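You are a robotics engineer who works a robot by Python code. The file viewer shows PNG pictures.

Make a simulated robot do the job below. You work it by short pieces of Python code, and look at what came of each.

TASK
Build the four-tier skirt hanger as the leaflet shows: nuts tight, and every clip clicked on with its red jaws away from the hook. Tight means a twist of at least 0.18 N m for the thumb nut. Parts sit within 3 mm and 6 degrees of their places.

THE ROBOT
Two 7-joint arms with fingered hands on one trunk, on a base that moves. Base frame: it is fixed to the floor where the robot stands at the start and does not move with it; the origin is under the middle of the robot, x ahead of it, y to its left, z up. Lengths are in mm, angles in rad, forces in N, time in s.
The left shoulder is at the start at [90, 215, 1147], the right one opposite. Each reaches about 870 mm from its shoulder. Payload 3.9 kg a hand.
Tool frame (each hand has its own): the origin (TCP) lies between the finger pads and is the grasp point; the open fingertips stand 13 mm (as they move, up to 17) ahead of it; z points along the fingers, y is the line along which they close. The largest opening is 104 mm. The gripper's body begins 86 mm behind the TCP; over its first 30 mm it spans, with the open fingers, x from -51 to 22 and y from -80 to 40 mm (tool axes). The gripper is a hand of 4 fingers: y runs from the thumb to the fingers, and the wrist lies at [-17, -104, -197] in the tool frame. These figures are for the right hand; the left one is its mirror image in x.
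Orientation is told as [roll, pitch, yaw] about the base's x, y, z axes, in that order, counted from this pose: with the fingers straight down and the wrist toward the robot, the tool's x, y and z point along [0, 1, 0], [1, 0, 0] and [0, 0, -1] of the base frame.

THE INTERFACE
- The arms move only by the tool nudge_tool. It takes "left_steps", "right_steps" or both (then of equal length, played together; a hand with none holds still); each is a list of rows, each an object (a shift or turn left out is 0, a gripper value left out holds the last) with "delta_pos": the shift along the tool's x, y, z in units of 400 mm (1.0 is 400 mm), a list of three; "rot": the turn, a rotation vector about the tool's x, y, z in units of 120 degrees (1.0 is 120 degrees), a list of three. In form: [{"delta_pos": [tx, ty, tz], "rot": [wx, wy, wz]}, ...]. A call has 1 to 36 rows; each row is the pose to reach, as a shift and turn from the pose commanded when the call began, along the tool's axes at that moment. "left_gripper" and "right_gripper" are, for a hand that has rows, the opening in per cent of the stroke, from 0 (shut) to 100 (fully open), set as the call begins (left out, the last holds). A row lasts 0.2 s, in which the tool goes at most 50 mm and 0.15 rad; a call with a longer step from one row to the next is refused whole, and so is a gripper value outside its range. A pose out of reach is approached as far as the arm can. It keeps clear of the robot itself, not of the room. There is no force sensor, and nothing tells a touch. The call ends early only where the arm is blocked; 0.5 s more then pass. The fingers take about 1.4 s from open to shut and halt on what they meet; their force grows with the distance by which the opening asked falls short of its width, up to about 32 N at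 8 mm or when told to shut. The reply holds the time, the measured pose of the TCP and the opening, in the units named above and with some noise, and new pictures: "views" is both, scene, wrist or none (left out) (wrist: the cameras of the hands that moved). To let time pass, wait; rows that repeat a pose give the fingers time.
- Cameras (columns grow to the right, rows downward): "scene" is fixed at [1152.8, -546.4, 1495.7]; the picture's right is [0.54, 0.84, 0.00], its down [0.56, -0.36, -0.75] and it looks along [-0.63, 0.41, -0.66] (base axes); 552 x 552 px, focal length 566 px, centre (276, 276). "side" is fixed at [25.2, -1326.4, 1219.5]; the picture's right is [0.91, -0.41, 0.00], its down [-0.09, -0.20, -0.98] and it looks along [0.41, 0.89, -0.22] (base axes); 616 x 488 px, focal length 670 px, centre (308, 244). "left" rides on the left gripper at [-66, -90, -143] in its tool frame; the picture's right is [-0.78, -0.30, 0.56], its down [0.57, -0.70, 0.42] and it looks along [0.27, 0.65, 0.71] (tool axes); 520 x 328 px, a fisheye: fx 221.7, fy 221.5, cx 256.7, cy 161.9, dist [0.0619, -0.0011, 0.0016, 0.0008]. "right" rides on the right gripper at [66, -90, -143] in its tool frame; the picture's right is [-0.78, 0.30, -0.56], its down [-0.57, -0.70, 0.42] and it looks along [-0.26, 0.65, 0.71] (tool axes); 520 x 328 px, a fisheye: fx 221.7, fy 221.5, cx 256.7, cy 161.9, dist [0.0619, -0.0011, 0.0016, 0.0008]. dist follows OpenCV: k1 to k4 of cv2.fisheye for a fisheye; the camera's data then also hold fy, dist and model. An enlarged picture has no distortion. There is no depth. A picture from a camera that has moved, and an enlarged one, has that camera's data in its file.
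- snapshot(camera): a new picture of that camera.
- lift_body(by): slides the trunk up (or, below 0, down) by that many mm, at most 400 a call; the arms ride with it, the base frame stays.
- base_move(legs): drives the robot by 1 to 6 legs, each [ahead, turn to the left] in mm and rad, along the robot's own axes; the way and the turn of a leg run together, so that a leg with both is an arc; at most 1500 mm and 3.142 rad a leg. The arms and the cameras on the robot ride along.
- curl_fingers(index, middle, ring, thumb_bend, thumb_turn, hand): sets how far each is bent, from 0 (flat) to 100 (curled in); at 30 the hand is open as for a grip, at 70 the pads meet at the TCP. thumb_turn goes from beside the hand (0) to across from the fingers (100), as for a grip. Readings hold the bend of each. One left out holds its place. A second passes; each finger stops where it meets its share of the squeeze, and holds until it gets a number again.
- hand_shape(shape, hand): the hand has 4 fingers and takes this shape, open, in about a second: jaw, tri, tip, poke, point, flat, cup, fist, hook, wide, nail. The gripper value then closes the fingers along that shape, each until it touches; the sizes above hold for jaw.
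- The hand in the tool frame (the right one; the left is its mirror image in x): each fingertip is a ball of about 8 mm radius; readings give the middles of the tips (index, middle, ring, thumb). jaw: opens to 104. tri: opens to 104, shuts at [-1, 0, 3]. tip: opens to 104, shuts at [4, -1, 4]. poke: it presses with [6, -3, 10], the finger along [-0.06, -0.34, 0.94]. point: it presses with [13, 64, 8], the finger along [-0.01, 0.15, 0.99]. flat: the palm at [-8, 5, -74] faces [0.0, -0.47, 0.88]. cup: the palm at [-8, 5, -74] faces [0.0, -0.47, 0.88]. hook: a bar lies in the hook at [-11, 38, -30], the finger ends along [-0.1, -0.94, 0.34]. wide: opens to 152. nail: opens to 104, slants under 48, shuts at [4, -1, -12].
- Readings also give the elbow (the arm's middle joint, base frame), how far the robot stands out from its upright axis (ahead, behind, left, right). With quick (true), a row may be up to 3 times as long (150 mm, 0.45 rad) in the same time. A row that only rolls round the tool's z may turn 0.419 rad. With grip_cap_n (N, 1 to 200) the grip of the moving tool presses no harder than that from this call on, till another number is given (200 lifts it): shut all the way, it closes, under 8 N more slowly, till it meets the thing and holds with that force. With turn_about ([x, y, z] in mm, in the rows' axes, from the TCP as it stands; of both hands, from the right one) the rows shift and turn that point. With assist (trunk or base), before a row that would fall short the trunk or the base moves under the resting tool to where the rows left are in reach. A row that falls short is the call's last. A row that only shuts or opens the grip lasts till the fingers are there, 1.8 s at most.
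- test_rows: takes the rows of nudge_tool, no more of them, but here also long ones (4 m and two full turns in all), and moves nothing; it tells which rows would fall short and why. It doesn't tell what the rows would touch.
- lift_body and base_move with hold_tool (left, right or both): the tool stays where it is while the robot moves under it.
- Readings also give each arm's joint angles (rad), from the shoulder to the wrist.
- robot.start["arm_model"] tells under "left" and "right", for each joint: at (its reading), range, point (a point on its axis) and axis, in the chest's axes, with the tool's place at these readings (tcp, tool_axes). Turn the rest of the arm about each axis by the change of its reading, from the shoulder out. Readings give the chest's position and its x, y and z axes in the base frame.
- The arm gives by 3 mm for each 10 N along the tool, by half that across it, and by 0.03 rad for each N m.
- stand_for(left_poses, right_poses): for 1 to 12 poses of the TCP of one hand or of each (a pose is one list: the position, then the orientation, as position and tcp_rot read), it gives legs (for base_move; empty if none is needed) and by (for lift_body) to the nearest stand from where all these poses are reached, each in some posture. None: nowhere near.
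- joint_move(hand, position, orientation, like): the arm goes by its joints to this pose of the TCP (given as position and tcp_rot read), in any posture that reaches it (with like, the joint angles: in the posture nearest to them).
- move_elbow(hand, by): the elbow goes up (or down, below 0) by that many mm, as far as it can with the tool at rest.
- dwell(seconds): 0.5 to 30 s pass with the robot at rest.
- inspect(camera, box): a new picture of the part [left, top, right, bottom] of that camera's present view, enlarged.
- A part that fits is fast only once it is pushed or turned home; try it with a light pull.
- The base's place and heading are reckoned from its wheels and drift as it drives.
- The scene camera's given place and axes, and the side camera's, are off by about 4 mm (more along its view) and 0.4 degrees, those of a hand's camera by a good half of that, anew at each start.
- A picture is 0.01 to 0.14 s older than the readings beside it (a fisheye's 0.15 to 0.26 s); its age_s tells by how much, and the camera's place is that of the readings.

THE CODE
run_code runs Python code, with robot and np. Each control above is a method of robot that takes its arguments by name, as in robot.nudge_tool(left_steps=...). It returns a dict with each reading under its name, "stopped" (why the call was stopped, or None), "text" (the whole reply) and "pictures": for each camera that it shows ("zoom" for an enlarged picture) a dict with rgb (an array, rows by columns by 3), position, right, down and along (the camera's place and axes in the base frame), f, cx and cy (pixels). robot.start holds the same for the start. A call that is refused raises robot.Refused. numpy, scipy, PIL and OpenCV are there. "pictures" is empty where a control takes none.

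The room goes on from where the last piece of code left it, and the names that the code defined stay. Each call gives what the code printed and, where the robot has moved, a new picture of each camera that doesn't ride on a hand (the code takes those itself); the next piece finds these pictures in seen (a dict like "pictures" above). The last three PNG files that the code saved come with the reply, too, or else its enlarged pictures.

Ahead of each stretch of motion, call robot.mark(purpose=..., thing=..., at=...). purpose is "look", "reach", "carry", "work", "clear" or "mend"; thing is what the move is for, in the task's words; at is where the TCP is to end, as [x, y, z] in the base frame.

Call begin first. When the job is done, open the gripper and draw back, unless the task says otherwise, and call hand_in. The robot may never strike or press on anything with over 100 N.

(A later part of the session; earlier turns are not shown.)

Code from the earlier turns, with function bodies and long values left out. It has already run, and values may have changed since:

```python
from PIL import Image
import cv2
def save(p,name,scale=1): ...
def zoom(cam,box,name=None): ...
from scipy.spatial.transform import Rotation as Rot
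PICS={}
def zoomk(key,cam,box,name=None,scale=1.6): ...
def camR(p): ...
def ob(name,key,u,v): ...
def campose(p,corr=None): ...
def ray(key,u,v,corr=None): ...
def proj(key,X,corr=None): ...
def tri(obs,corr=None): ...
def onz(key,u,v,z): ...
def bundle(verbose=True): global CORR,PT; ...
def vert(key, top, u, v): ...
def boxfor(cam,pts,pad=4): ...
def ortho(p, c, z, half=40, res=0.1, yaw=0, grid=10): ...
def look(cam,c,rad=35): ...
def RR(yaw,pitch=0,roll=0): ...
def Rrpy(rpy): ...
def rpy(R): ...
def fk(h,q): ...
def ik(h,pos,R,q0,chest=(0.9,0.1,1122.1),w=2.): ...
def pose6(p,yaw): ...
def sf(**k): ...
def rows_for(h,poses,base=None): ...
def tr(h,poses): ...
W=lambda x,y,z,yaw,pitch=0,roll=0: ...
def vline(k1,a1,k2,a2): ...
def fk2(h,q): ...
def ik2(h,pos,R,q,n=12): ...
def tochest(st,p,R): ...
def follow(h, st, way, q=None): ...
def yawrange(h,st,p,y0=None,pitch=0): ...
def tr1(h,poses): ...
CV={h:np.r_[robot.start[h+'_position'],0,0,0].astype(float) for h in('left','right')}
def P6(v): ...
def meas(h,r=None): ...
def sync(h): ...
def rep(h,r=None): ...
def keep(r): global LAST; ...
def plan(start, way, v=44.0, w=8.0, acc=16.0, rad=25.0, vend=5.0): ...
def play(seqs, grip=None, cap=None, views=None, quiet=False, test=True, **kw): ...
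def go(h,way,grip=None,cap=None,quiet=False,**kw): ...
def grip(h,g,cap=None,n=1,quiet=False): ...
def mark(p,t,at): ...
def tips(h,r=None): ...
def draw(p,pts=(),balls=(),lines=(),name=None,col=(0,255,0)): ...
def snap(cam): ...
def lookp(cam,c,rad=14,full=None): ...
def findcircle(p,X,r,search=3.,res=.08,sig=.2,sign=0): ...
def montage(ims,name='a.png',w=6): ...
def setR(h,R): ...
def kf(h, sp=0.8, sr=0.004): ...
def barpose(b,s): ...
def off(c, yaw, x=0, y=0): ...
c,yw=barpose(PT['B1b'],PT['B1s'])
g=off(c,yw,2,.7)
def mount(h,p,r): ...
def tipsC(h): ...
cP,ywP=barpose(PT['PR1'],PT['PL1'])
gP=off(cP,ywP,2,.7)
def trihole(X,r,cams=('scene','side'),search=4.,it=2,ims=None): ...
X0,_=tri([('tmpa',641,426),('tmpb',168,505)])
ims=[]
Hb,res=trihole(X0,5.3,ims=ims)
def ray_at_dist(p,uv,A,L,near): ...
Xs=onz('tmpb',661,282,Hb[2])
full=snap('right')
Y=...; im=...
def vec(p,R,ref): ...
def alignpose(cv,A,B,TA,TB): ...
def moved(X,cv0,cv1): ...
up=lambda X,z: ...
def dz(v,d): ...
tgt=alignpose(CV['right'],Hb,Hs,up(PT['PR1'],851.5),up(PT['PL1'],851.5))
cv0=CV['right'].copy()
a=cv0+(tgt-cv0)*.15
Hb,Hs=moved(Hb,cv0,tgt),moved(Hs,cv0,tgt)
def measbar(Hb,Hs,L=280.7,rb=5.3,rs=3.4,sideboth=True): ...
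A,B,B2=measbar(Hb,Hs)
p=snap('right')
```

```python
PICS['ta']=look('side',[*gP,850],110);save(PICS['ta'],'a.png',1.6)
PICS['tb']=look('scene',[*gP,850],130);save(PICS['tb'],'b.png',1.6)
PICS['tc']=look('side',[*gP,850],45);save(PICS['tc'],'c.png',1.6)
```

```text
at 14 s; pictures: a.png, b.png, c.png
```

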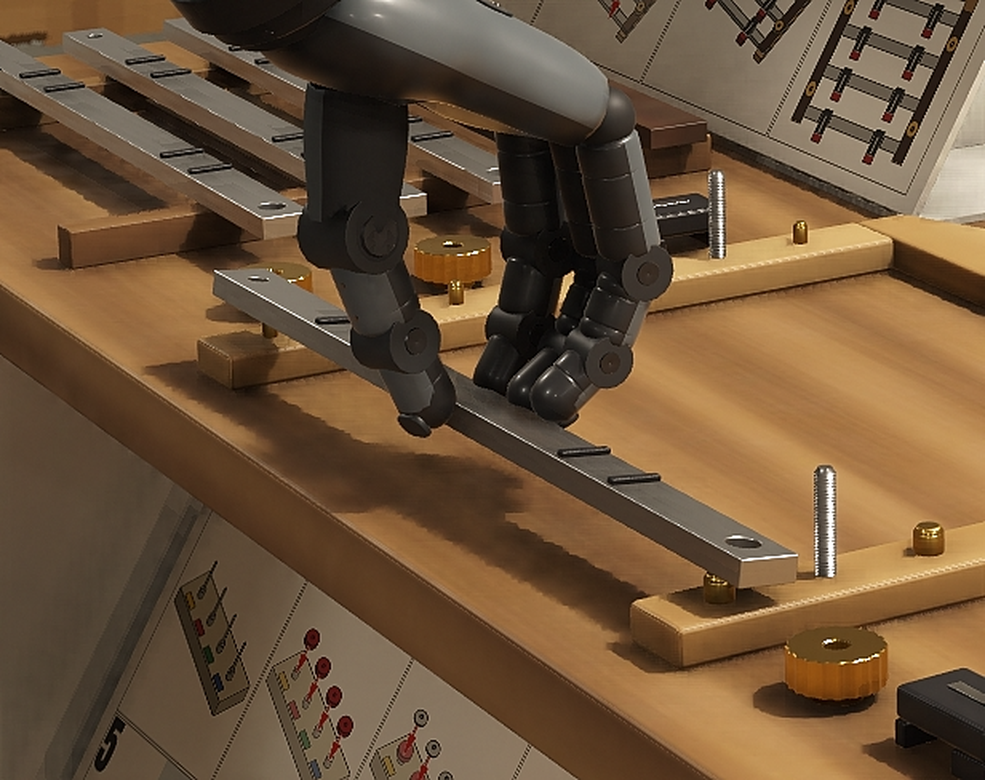

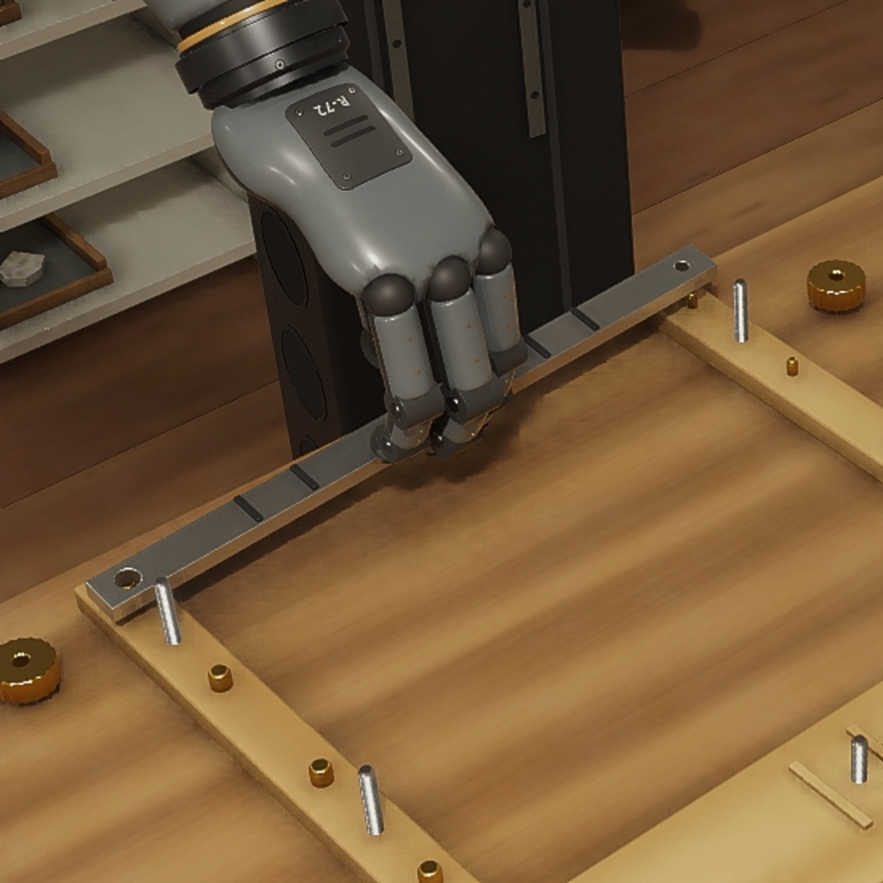

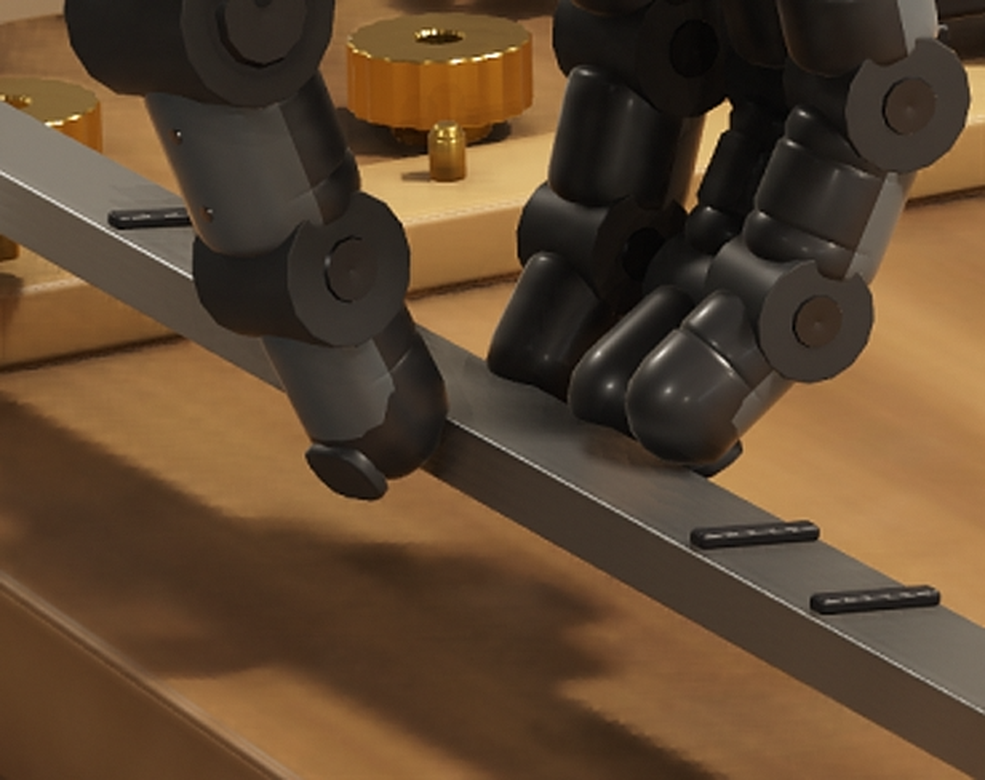

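```python
A0,r1=tri([('ta',743,541),('tb',128,579)]);B0,r2=tri([('ta',258,278),('tb',682,266)]);print(A0,r1,B0,r2)
ims=[];A,ra=trihole(A0,5.4,search=1.5,ims=ims);B,rb=trihole(B0,3.5,search=1.5,ims=ims)
print(A,ra,B,rb,np.linalg.norm(A-B));print('off',A-PT['PR1'],B-PT['PL1'])
for n,rr in(('SR1',1.8),('PR2',3.3),('PR4',3.3),('PL2',1.3),('PL4',1.3)):
    p=lookp('scene',PT[n]);Y,im=findcircle(p,PT[n],rr,search=2);ims.append(im);print(n,Y-PT[n])
montage(ims,w=5)
save(look('side',A,25),'b.png',1.3)
```

```text
[ 396.43 -361.94  846.67] [0.17 0.17] [341.22 -87.18 851.74] [0.05 0.05]
[ 397.29 -362.82  846.91] [0.14 0.14] [341.79 -87.21 851.58] [0.14 0.14] 281.184419911501
off [ 7.63 -1.19  7.56] [-3.37 -2.18 12.27]
SR1 [0.02 0.02 0.  ]
PR2 [ 0.64 -0.24  0.  ]
PR4 [ 0.88 -0.56  0.  ]
PL2 [ 0.   -0.08  0.  ]
PL4 [0.16 0.   0.  ]
at 14 s; pictures: a.png, b.png
```

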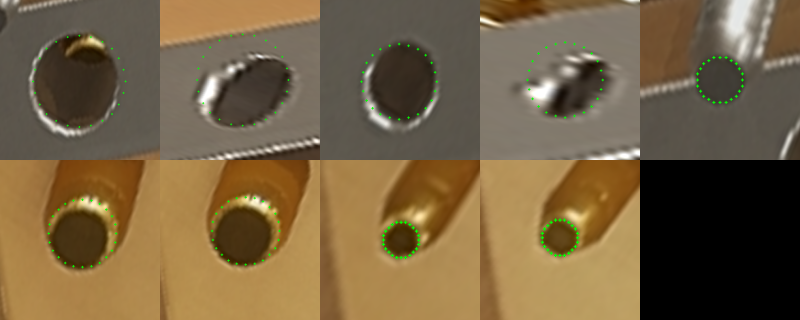

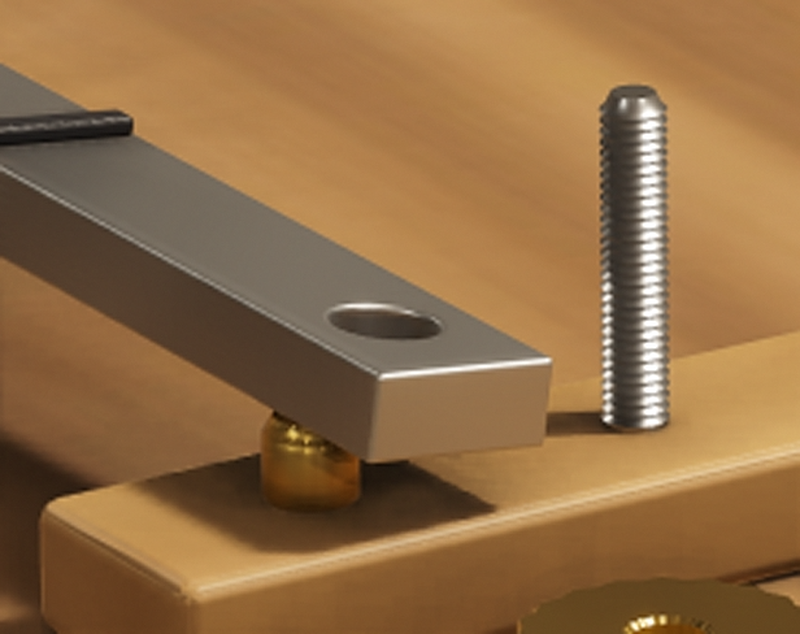

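```python
A=(A0+A)/2;B=(B0+B)/2
cv0=CV['right'].copy()
t1=alignpose(cv0,A,B,A+[-1,0,3],B+[.5,.5,-.5]);tgt=alignpose(cv0,A,B,up(PT['PR1'],849.5),up(PT['PL1'],849.5));print(tgt)
go('right',[(t1,4),(tgt,4)],rad=2,vend=3)
def views4(A,B,rad=16,sz=440):
    # scene and side enlargements round two points, with crosses at the expected points
    ims=[];keys=[]
    for i,X in enumerate((A,B)):
        for cam in('scene','side'):
            full=snap(cam);u,v=proj(full,X);hs=min(full['rgb'].shape[:2])/12.
            p=zoomk('_',cam,[u-hs,v-hs,u+hs,v+hs],scale=1)
            u,v=proj(p,X);dist=np.linalg.norm(X-p['position']);h=rad*p['f']/dist;k=sz/(2*h)
            M=np.array([[k,0,-(u-h)*k+.5*k-.5],[0,k,-(v-h)*k+.5*k-.5]])
            im=cv2.warpAffine(p['rgb'].astype(np.uint8),M,(sz,sz),flags=cv2.INTER_CUBIC)
            q=dict(p);q['rgb']=im;q['f']=p['f']*k;q['cx']=(p['cx']-(u-h))*k;q['cy']=(p['cy']-(v-h))*k;PICS['v%d%s'%(i,cam)]=q
            im=im.copy();c=sz//2
            for a,b in(((c-3,c),(c+3,c)),((c,c-3),(c,c+3))):cv2.line(im,a,b,(0,255,0),1)
            ims.append(im)
    Image.fromarray(np.vstack([np.hstack(ims[:2]),np.hstack(ims[2:])])).save('a.png');global VSZ;VSZ=sz
def pick4(a1,a2,b1=None,b2=None):
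    s=VSZ;A=tri([('v0scene',*a1),('v0side',a2[0]-s,a2[1])]);print('A',*A)
    if b1 is None:return A[0]
    B=tri([('v1scene',b1[0],b1[1]-s),('v1side',b2[0]-s,b2[1]-s)]);print('B',*B,'len',np.linalg.norm(A[0]-B[0]));return A[0],B[0]
views4(up(PT['PR1'],849.5),up(PT['PL1'],849.5))
```

```text
[ 366.17 -219.04  853.14    9.21    0.04   -1.94]
right t 15.1 meas [ 365.2  -219.3   852.3     9.45   -0.23   -1.95] err [-0.97 -0.26 -0.84  0.24 -0.27 -0.01] open 13.7 stopped None
   tips [[7.8, 14.9, 4.1], [-11.2, 14.5, 2.9], [-31.0, 11.0, -0.2], [0.1, -14.1, 1.5]] bend [65.0, 65.0, 68.0, 65.0, 100.0] q [-0.192, 1.237, -0.866, 2.302, -0.161, -0.852, 1.251] elbow [48.9, -489.3, 1173.1] chest [0.7, -0.6, 1290.3]
at 15 s; pictures: scene, side, a.png
```

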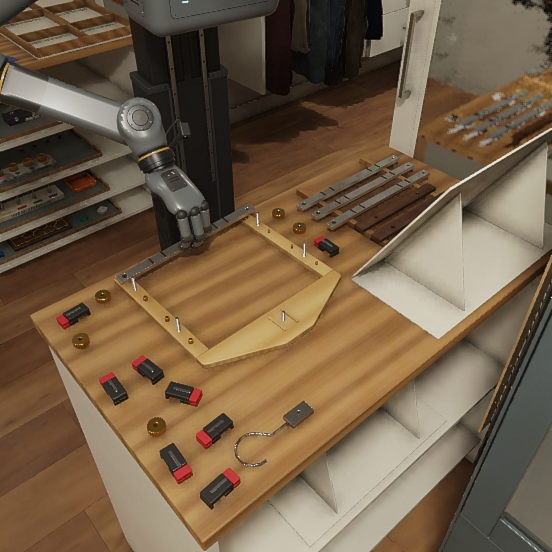

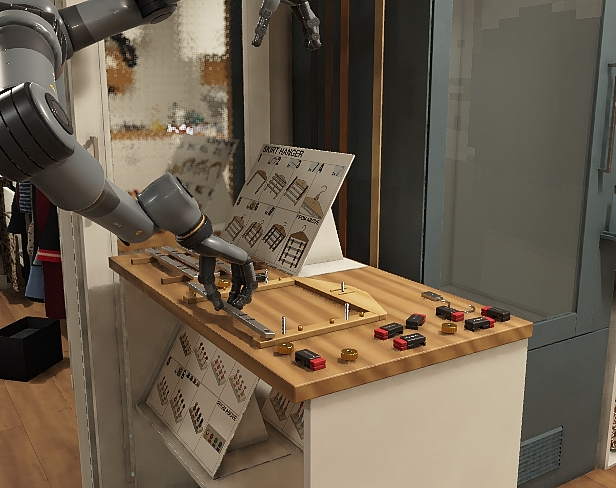

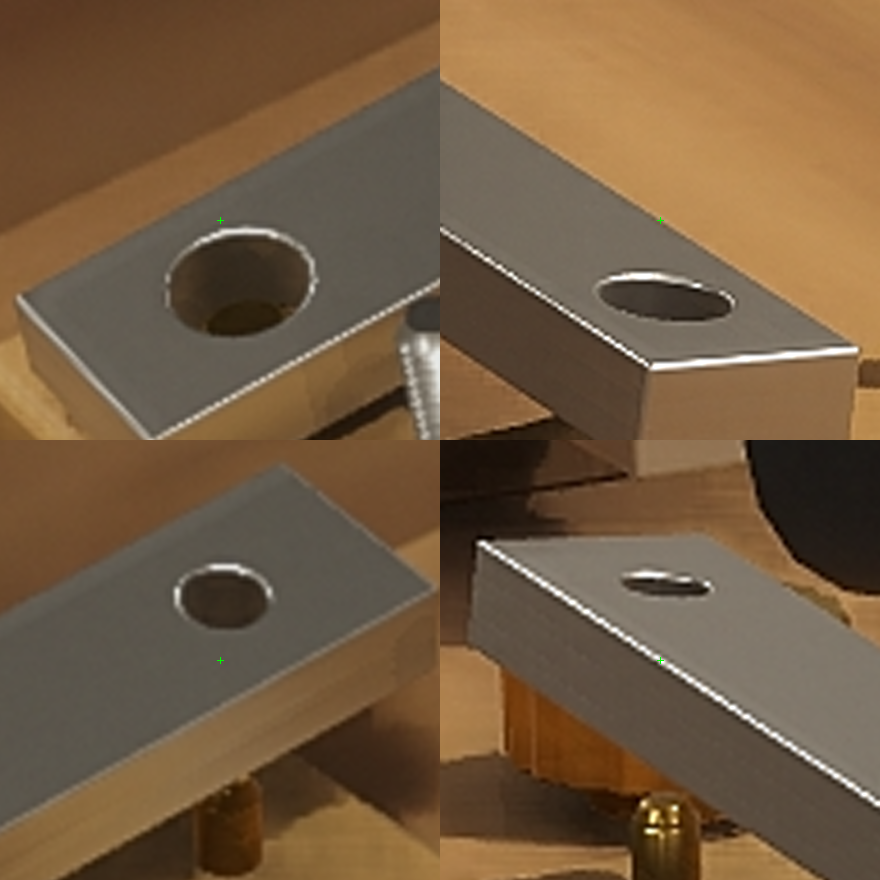

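```python
A,B=pick4((240,282),(666,296),(223,597),(667,583))
print(A-PT['PR1'],B-PT['PL1'])
p=lookp('scene',PT['PL1']);Y,im=findcircle(p,PT['PL1'],1.3,search=2);print(Y-PT['PL1'])
print(proj('v1side',PT['PL1'])+440,proj('v1scene',PT['PL1'])+[0,440])
```

```text
A [ 390.04 -361.4   843.69] [0.12 0.12]
B [345.83 -84.97 855.22] [0.12 0.12] len 280.18020022366943
[0.38 0.23 4.34] [ 0.68  0.06 15.91]
[ 2.   -0.24  0.  ]
[665.31 796.8 ] [224.68 775.74]
at 15 s; pictures: 236_zoom.png
```

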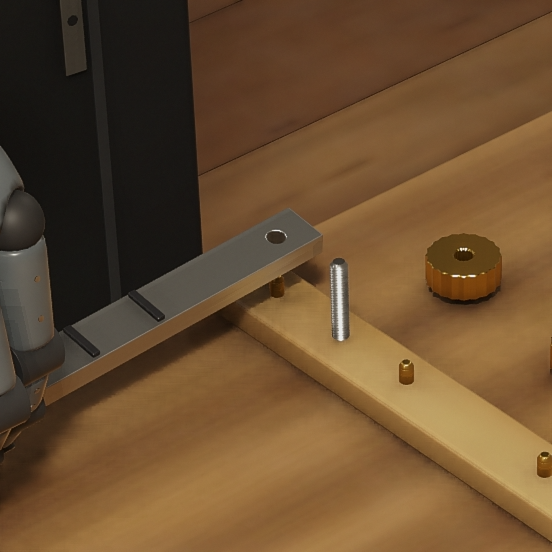

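```python
tgt=dz(CV['right'],-10.5);tgt[5]+=1
go('right',[(tgt,3)],vend=2)
views4(up(PT['PR1'],840),up(PT['PL1'],840))
```

```text
right t 16.3 meas [ 365.2  -217.4   848.6     9.17   -0.52   -0.69] err [-0.97  1.64  5.96 -0.04 -0.56  0.26] open 12.0 stopped None
   tips [[8.2, 10.0, 3.4], [-11.2, 13.9, 3.1], [-30.1, 9.8, -1.0], [-0.5, -10.5, 1.6]] bend [70.0, 66.0, 70.0, 66.0, 100.0] q [-0.201, 1.227, -0.86, 2.281, -0.168, -0.822, 1.264] elbow [45.1, -486.4, 1173.7] chest [-1.7, 0.7, 1291.5]
at 16 s; pictures: scene, side, a.png
```

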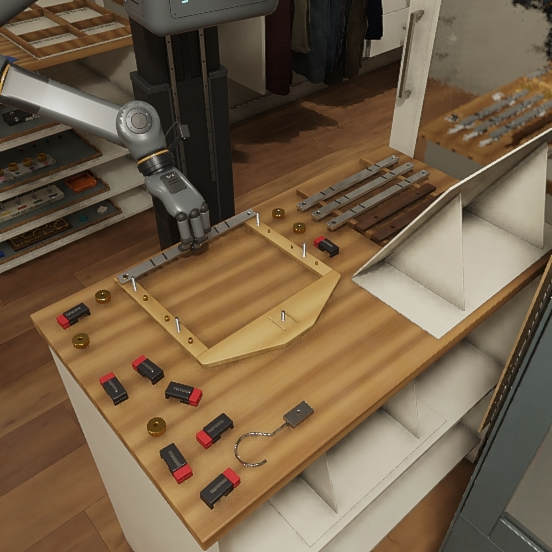

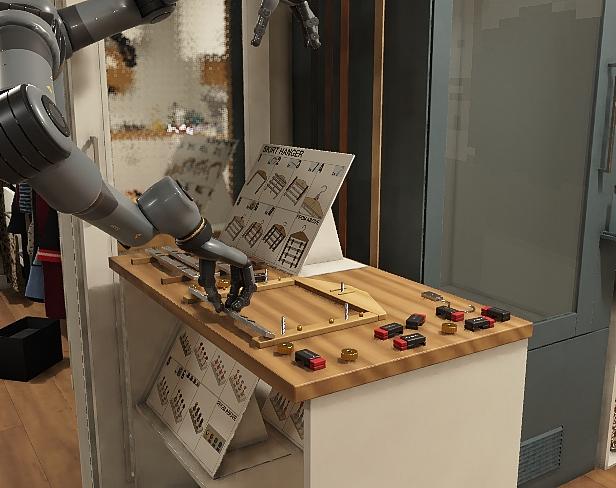

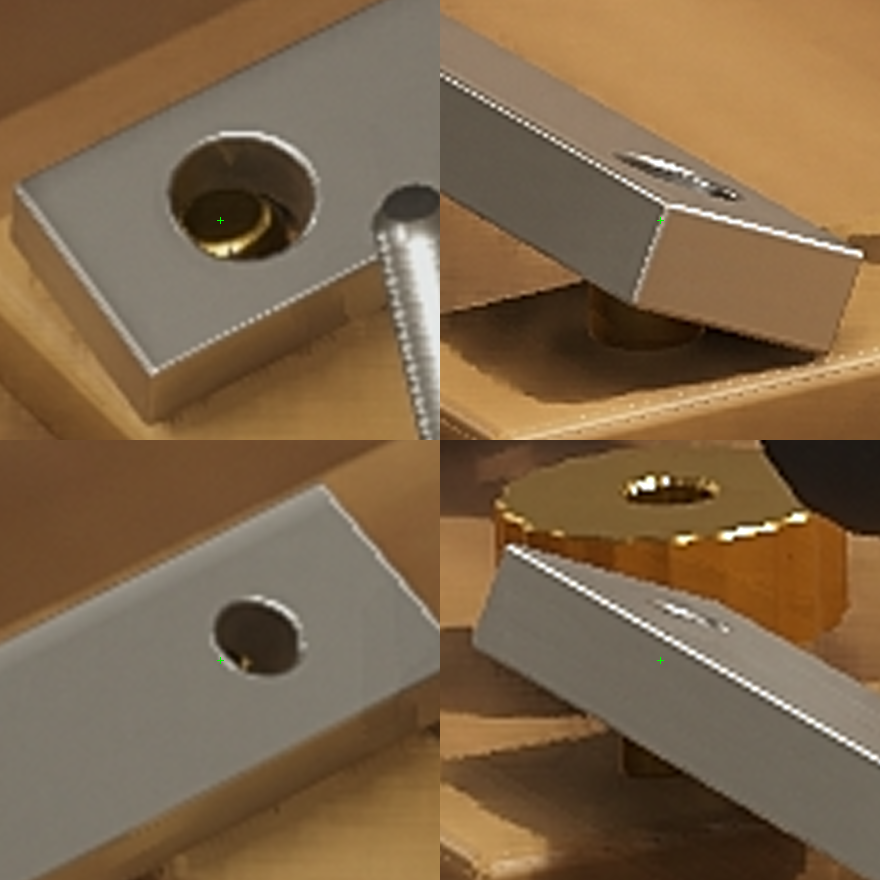

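```python
mark('clear','first bar',dz(CV['right'],35))
c0=CV['right'].copy()
play({'right':[dz(c0,3),dz(c0,5),dz(c0,6),dz(c0,8),dz(c0,14),dz(c0,26),dz(c0,36)]},grip=26)
views4(up(PT['PR1'],840),up(PT['PL1'],840))
```

```text
right t 18.2 meas [ 363.5  -218.4   877.8     9.22    0.06   -0.86] err [-2.67  0.64 -0.84  0.02  0.02  0.08] open 26.3 stopped None
   tips [[8.9, 20.8, 4.0], [-11.0, 22.4, 3.7], [-30.9, 20.6, -0.5], [-0.9, -21.3, 3.4]] bend [60.0, 59.0, 60.0, 60.0, 100.0] q [-0.195, 1.314, -0.833, 2.381, -0.103, -0.864, 1.274] elbow [49.8, -497.1, 1194.8] chest [-0.3, -0.3, 1292.5]
at 18 s; pictures: scene, side, a.png
```

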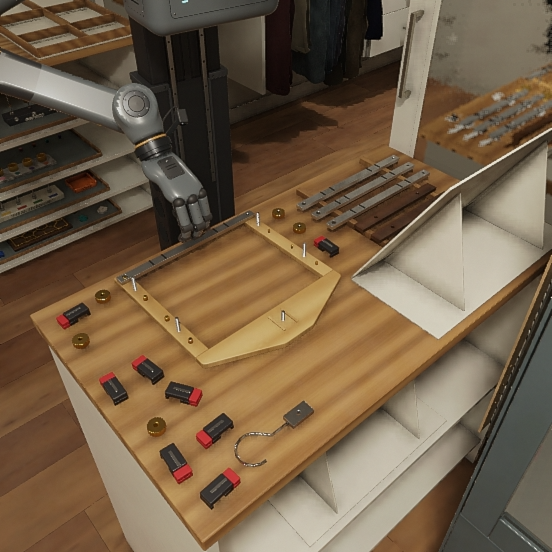

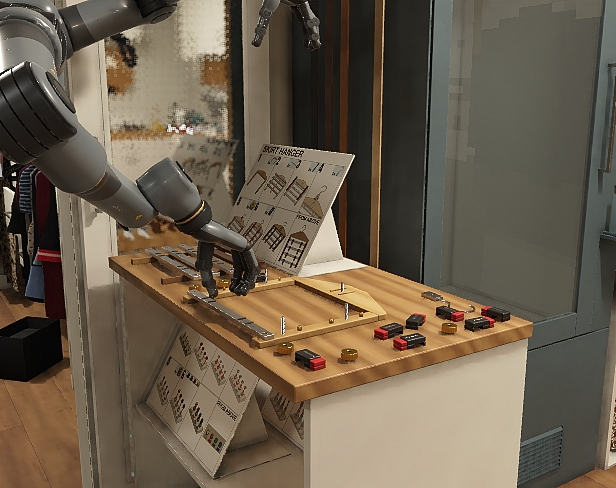

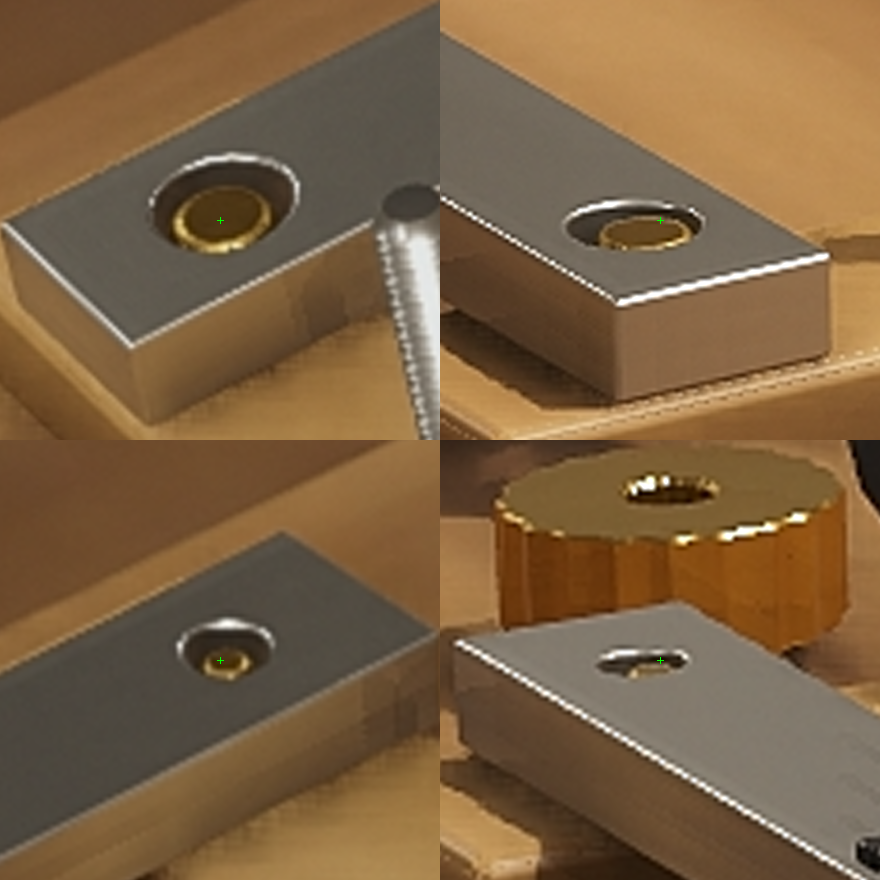

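```python
FR0={k:PT[k].copy() for k in['PR1','PR2','PR3','PR4','PL1','PL2','PL3','PL4','SR1','SR2','SL1','SL2','SH']}
FR={k:v.copy() for k,v in FR0.items()}
RAD={k:(2.7 if k[:2]=='PR' else 1.3 if k[:2]=='PL' else 1.8) for k in FR0}
def fit2d(P,Q):
    P=np.array(P)[:,:2];Q=np.array(Q)[:,:2];a=P-P.mean(0);b=Q-Q.mean(0)
    th=np.arctan2((a[:,0]*b[:,1]-a[:,1]*b[:,0]).sum(),(a*b).sum());R=np.array([[np.cos(th),-np.sin(th)],[np.sin(th),np.cos(th)]])
    return R,Q.mean(0)-R@P.mean(0),th
def measframe(names,search=3,name=None):
    global FYAW
    ims=[];Q=[];full=snap('scene')
    for n in names:
        p=lookp('scene',FR[n],full=full);Y,im=findcircle(p,FR[n],RAD[n],search=search);ims.append(im);Q.append(Y)
    ok=list(range(len(names)))
    while True:
        R,t,th=fit2d([FR0[names[i]] for i in ok],[Q[i] for i in ok])
        e=np.array([np.linalg.norm(R@FR0[names[i]][:2]+t-Q[i][:2]) for i in ok])
        if e.max()<.6 or len(ok)<=3:break
        ok.pop(int(e.argmax()))
    old=FR['SH'].copy(),FR['PR1'].copy()
    for k in FR0: FR[k]=np.r_[R@FR0[k][:2]+t,FR0[k][2]]
    FYAW=9.14+np.degrees(th)
    print('frame yaw',round(FYAW,2),'moved',FR['SH']-old[0],FR['PR1']-old[1],'used',[names[i] for i in ok],e)
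    if name:montage(ims,name)
    return ims
ims=measframe(['SR1','SR2','SL1','SL2','SH','PR2','PR3','PR4','PL2','PL3','PL4'])
RACK={}
def rackbar(k,search=5):
    out=[]
    for e,r_ in(('b',5.3),('s',3.4)) if k[0]=='B' else(('b',3.8),('s',3.8)):
        X=RACK.get(k+e,PT.get(k+e));p=lookp('scene',X);Y,im=findcircle(p,X,r_,search=search);ims.append(im);out.append(Y);RACK[k+e]=Y
    print(k,out[0]-PT[k+'b'],out[1]-PT[k+'s'],barpose(*out));return barpose(*out)
for k in('B2','B3','B4'):rackbar(k)
montage(ims)
```

```text
frame yaw 9.0 moved [-0.47 -0.09  0.  ] [-0.92  0.49  0.  ] used ['SR1', 'SR2', 'SL1', 'SL2', 'SH', 'PR2', 'PR3', 'PR4', 'PL2', 'PL3', 'PL4'] [0.16 0.05 0.14 0.21 0.13 0.09 0.23 0.32 0.18 0.19 0.03]
B2 [ 0.12 -0.04  0.  ] [ 0.14 -0.1   0.  ] (array([357.83, 169.98, 841.86]), np.float64(7.834151372400129))
B3 [ 0.12 -0.04  0.  ] [ 0.14 -0.1   0.  ] (array([400.38, 175.94, 841.86]), np.float64(7.824223840298856))
B4 [ 0.04 -0.12  0.  ] [0.22 0.06 0.  ] (array([443.03, 181.84, 841.86]), np.float64(7.808794997451713))
at 18 s; pictures: a.png
```

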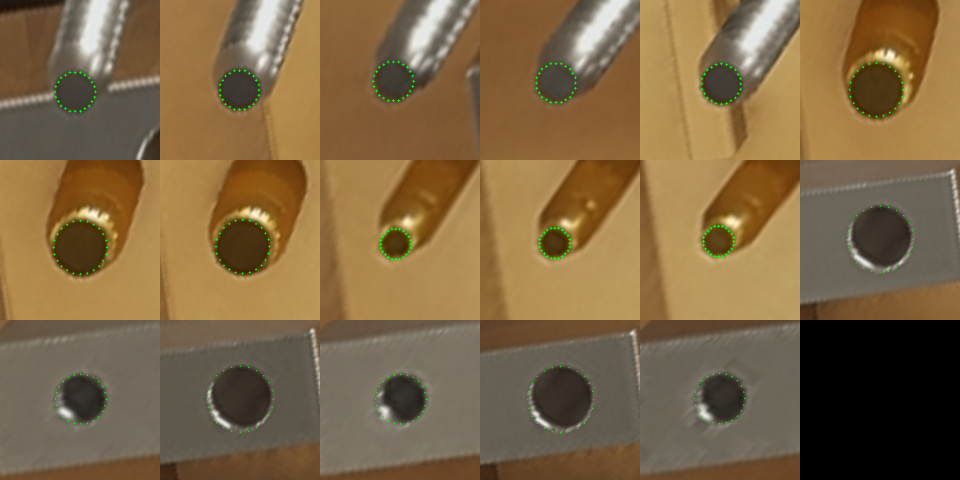

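```python
c,yw=barpose(RACK['B2b'],RACK['B2s']);g=off(c,yw,2,1)
mark('reach','second bar',[*g,840])
go('right',[(365,-200,892,9),(*off(c,yw,-30,1),890,yw,0,4),((*g,857,yw,0,4),20)],rad=25)
def chk(h,rad=50,cams=('side','scene'),pts=()):
    T=tipsC(h)
    for cam,n in zip(cams,('a.png','b.png')):
        p=look(cam,T.mean(0),rad);p['scale']=1.25;PICS['c'+cam]=p;draw(p,balls=T,pts=pts,name=n)
chk('right')
```

```text
right t 21.4 meas [355.   172.9  859.6    7.96   0.17   4.01] err [-3.55  0.8   2.6   0.13  0.17  0.01] open 26.4 stopped None
   tips [[8.9, 20.8, 4.0], [-11.0, 22.4, 3.7], [-30.9, 20.6, -0.5], [-0.9, -21.3, 3.4]] bend [60.0, 59.0, 60.0, 60.0, 100.0] q [0.314, 0.054, -1.367, 1.667, -0.304, -1.45, 1.375] elbow [167.2, -205.7, 1018.3] chest [-0.3, -0.1, 1292.7]
at 21 s; pictures: scene, side, a.png, b.png
```

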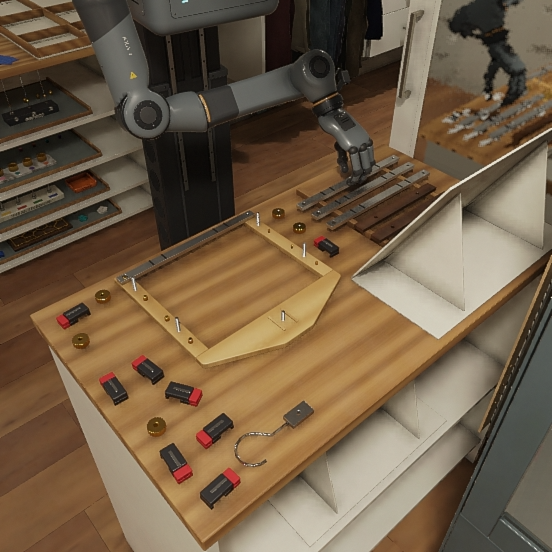

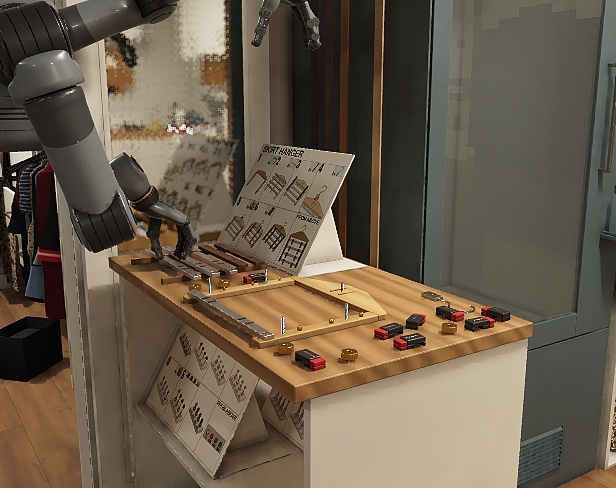

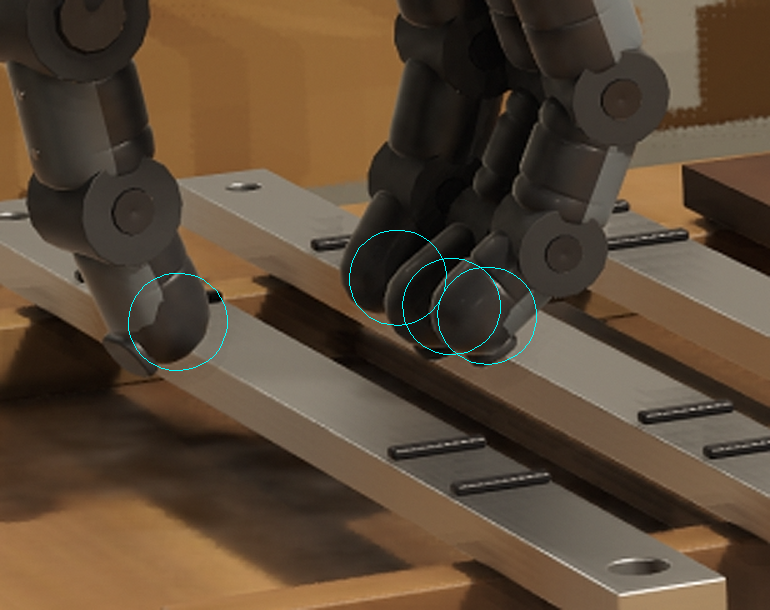

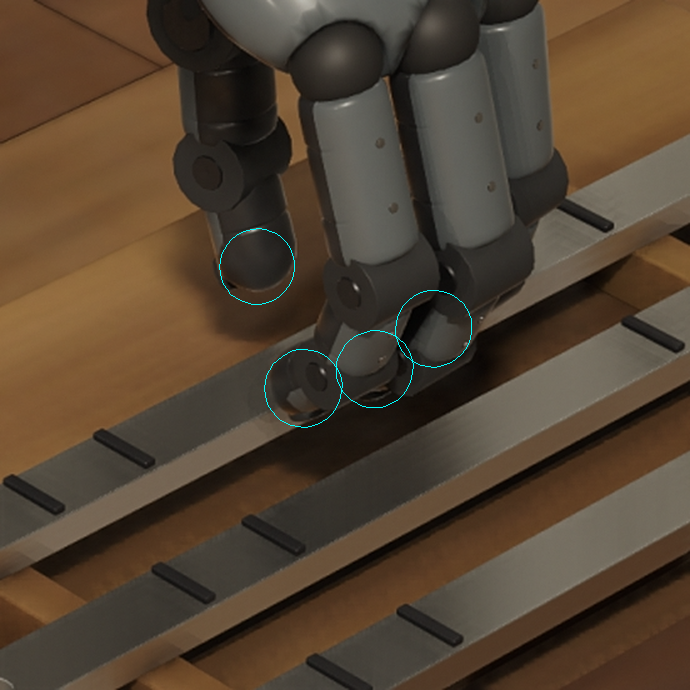

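```python
def pickbar(c,yw,err,force=15):
    e=np.array(err,float)
    P=lambda y,z:np.r_[np.r_[off(c,yw,2,y),z]-e,yw,0,4]
    go('right',[(P(.5,845.8),7),(P(-7.5,843.5),5),(P(-11,840.3),4)],rad=2,vend=3,quiet=True)
    grip('right',0,cap=force)
pickbar(c,yw,(-2.3,.5,1.8))
chk('right')
```

```text
right t 24.4 meas [346.   169.9  839.3    7.96   0.17   4.07] err [-2.96 -0.07  0.8   0.13  0.17  0.07] open 14.6 stopped None
   tips [[8.0, 15.6, 3.6], [-10.4, 14.9, 3.7], [-30.9, 12.4, -0.2], [0.0, -14.4, 2.8]] bend [64.0, 65.0, 66.0, 65.0, 100.0] q [0.29, 0.065, -1.393, 1.634, -0.332, -1.408, 1.408] elbow [156.6, -207.9, 1012.9] chest [-0.2, -0.1, 1292.7]
at 24 s; pictures: scene, side, a.png, b.png
```

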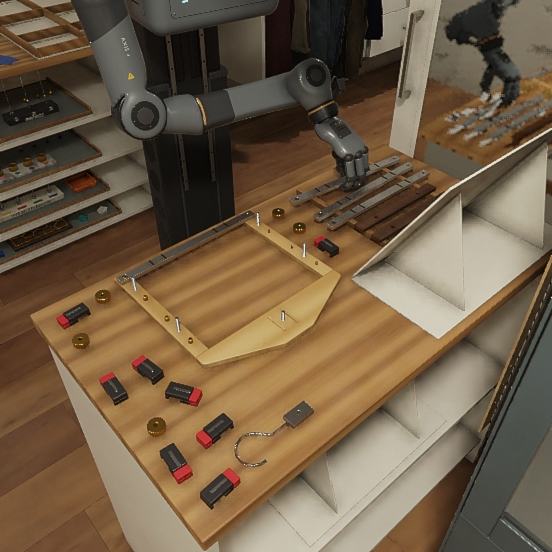

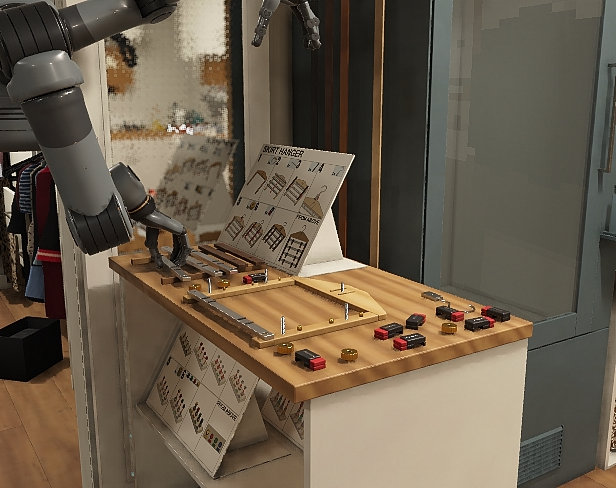

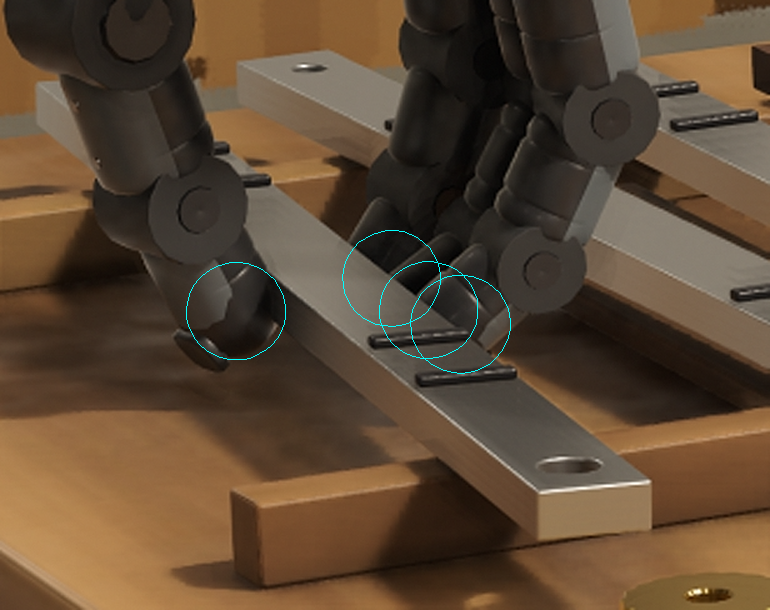

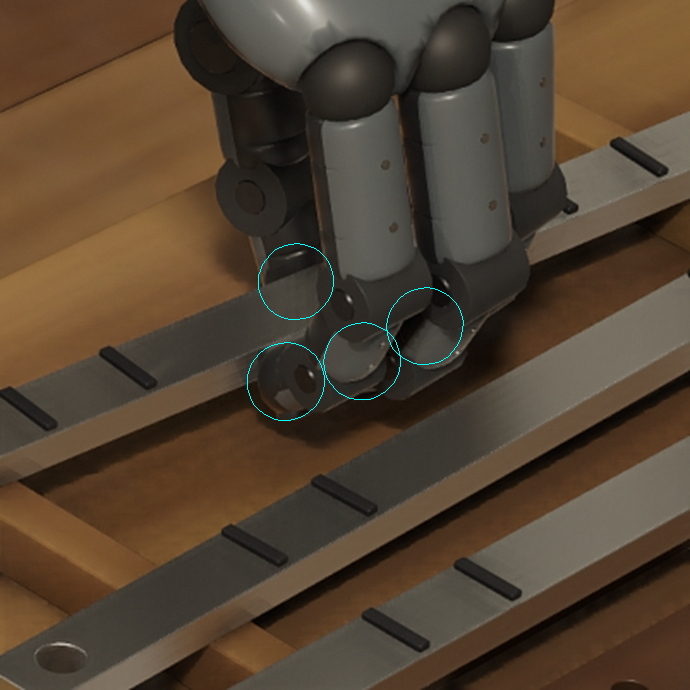

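```python
def findbar(c,yw,L=280.7,rb=5.3,rs=3.4,z=841.87,search=9,ims=None):
    out=[]
    for s,r_ in((-1,rb),(1,rs)):
        X=np.r_[off(c,yw,s*L/2,0),z];p=lookp('scene',X,r_+search+4);Y,im=findcircle(p,X,r_,search=search,res=.1);out.append(Y)
        if ims is not None:ims.append(im)
    print('bar',barpose(*out),'len',np.linalg.norm(out[0]-out[1]));return out
ims=[];A,B=findbar(off(c,yw,0,-11),yw-3,ims=ims);montage(ims,'b.png')
assert abs(np.linalg.norm(A-B)-280.7)<1.2
def carrybar(A,B,k,name):
    cv0=CV['right'].copy();TA,TB=up(FR['PR%d'%k],852),up(FR['PL%d'%k],852)
    tgt=alignpose(cv0,A,B,TA,TB);print(tgt)
    mark('carry',name,dz(tgt,-12))
    a=cv0+(tgt-cv0)*.12;a[2]=889
    go('right',[(dz(cv0,14),8),(dz(cv0,36),25),(a,40),dz(tgt,40),(tgt,12)],rad=20)
    views4(TA,TB,rad=20)
carrybar(A,B,2,'second bar')
```

```text
bar (array([348.13, 169.48, 841.87]), np.float64(2.558262811354197)) len 281.2818352587059
[ 431.64 -212.05  848.63   14.26    0.      4.  ]
right t 28.6 meas [ 431.1  -211.4   849.3    14.5     0.17    4.01] err [-0.54  0.65  0.67  0.24  0.17  0.01] open 14.5 stopped None
   tips [[8.0, 15.6, 3.6], [-10.4, 14.9, 3.7], [-30.9, 12.4, -0.2], [0.0, -14.4, 2.8]] bend [64.0, 65.0, 66.0, 65.0, 100.0] q [-0.024, 1.155, -0.819, 2.155, 0.185, -0.719, 1.0] elbow [84.2, -478.5, 1157.0] chest [0.6, -0.2, 1292.8]
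at 29 s; pictures: scene, side, b.png, a.png
```

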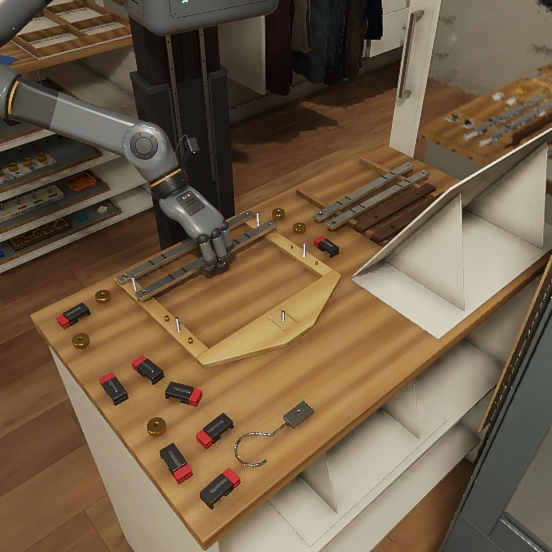

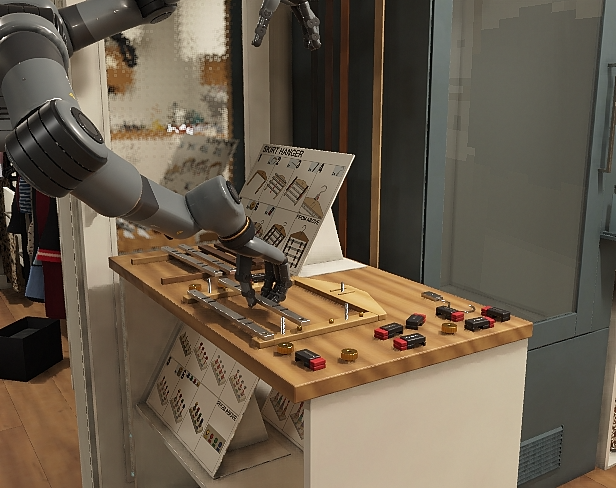

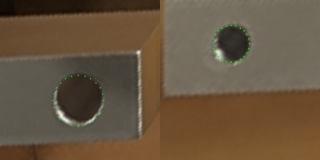

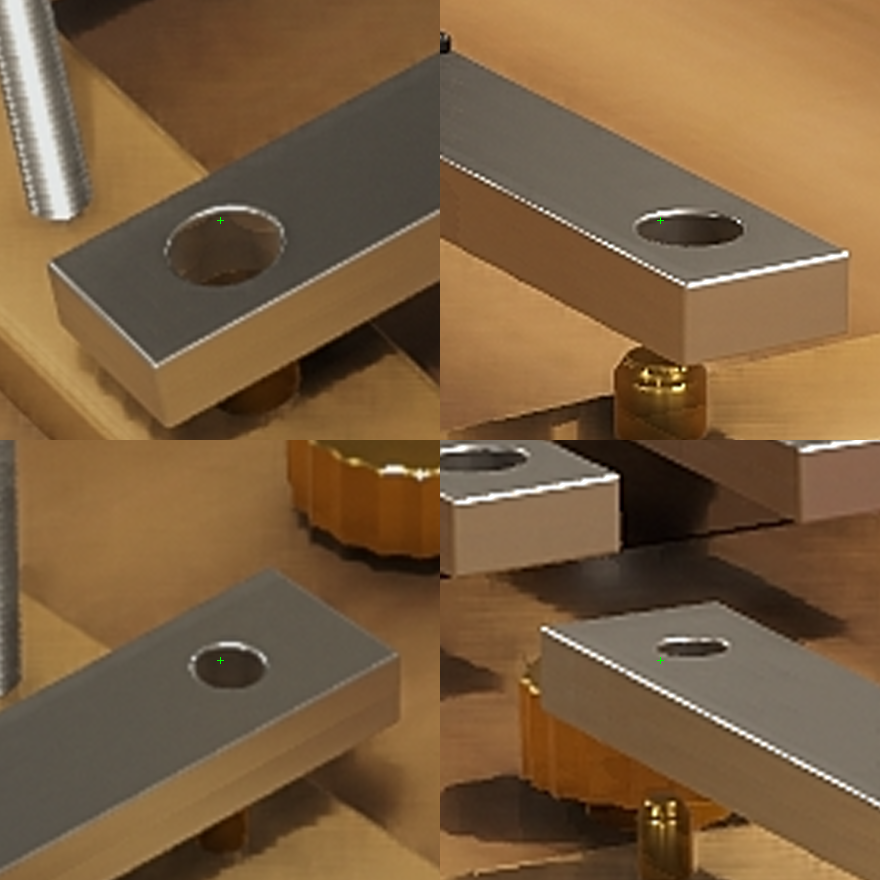

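```python
A,B=pick4((225,246),(690,227),(229,665),(692,647))
def setbar(A,B,k):
    print('off',A-FR['PR%d'%k],B-FR['PL%d'%k]);cv0=CV['right'].copy()
    t=alignpose(cv0,A,B,up(FR['PR%d'%k],850),up(FR['PL%d'%k],850))
    go('right',[(t,2.5),(dz(t,-10.3),3.5)],rad=1,vend=2)
    views4(up(FR['PR%d'%k],840),up(FR['PL%d'%k],840),sz=300)
setbar(A,B,2)
```

```text
A [ 455.36 -351.85  851.23] [0.03 0.03]
B [411.68 -74.94 853.22] [0.15 0.15] len 280.34155248407706
off [ 2.59 -0.78 11.88] [ 2.7  -0.77 13.86]
right t 29.9 meas [ 427.2  -210.3   841.     14.55   -0.34    3.72] err [-1.8   1.01  4.91  0.27 -0.38  0.13] open 13.7 stopped None
   tips [[8.0, 15.6, 3.6], [-10.4, 14.9, 3.7], [-30.9, 12.4, -0.2], [0.0, -14.4, 2.8]] bend [64.0, 65.0, 67.0, 66.0, 100.0] q [-0.033, 1.147, -0.836, 2.138, 0.134, -0.702, 1.025] elbow [80.1, -476.6, 1153.2] chest [-1.0, 0.8, 1290.6]
at 30 s; pictures: scene, side, a.png
```

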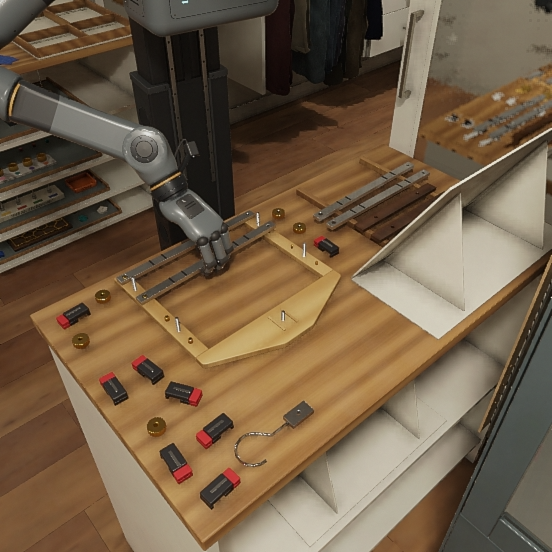

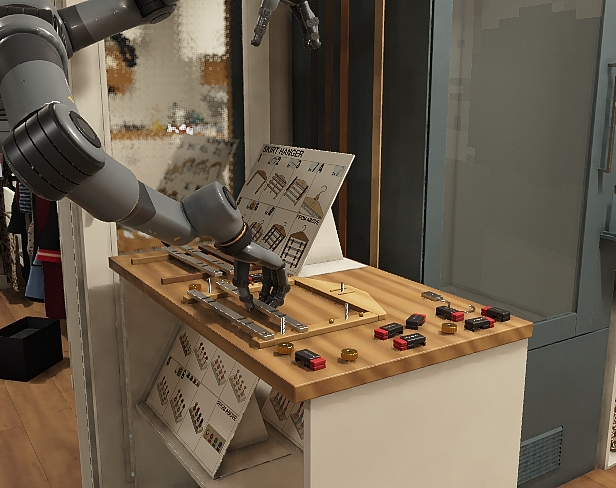

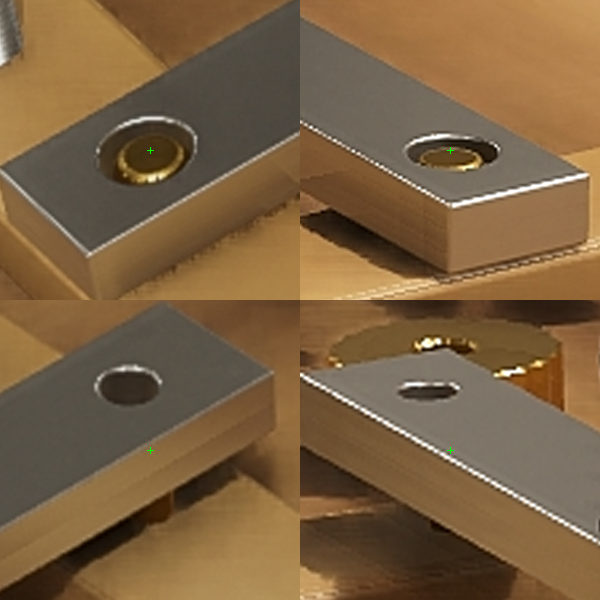

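```python
A,B=pick4((147,149),(452,149),(128,385),(429,391))
print(A-FR['PR2'],B-FR['PL2'])
def about(cv,X,dyaw,d=(0,0,0)):
    cv=np.array(cv,float).copy();R=Rot.from_euler('z',dyaw,degrees=True).as_matrix()
    cv[:3]=np.array(X)+R@(cv[:3]-X)+d;cv[3]+=dyaw;return cv
d=FR['PL2']-B;u=RR(FYAW)[:,1];dy=-np.degrees((d@u)/280);print(dy,d@RR(FYAW)[:,0])
c0=CV['right'].copy();t=about(c0,A,dy*1.1)
mark('mend','second bar',t)
play({'right':[dz(c0,2.5),dz(c0,3.5),dz((c0+t)/2,3.5),dz(t,3.5),dz(t,2.5),dz(t,1)]})
views4(up(FR['PR2'],840),up(FR['PL2'],840),sz=300)
```

```text
A [ 452.81 -351.4   840.26] [0.06 0.06]
B [406.44 -75.26 847.21] [0.18 0.18] len 280.09219054393805
[ 0.04 -0.32  0.91] [-2.55 -1.09  7.84]
-0.5492429072995848 0.6750266270297189
right t 31.2 meas [ 427.4  -210.2   837.9    13.75    0.06    3.61] err [-3.07  0.86  0.81  0.07  0.02  0.01] open 13.6 stopped None
   tips [[8.0, 15.6, 3.6], [-10.4, 14.9, 3.7], [-30.9, 12.4, -0.2], [0.0, -14.4, 2.8]] bend [64.0, 64.0, 67.0, 66.0, 100.0] q [-0.033, 1.138, -0.834, 2.135, 0.134, -0.717, 1.03] elbow [83.8, -477.7, 1148.1] chest [-0.9, 0.4, 1289.9]
at 31 s; pictures: scene, side, a.png
```

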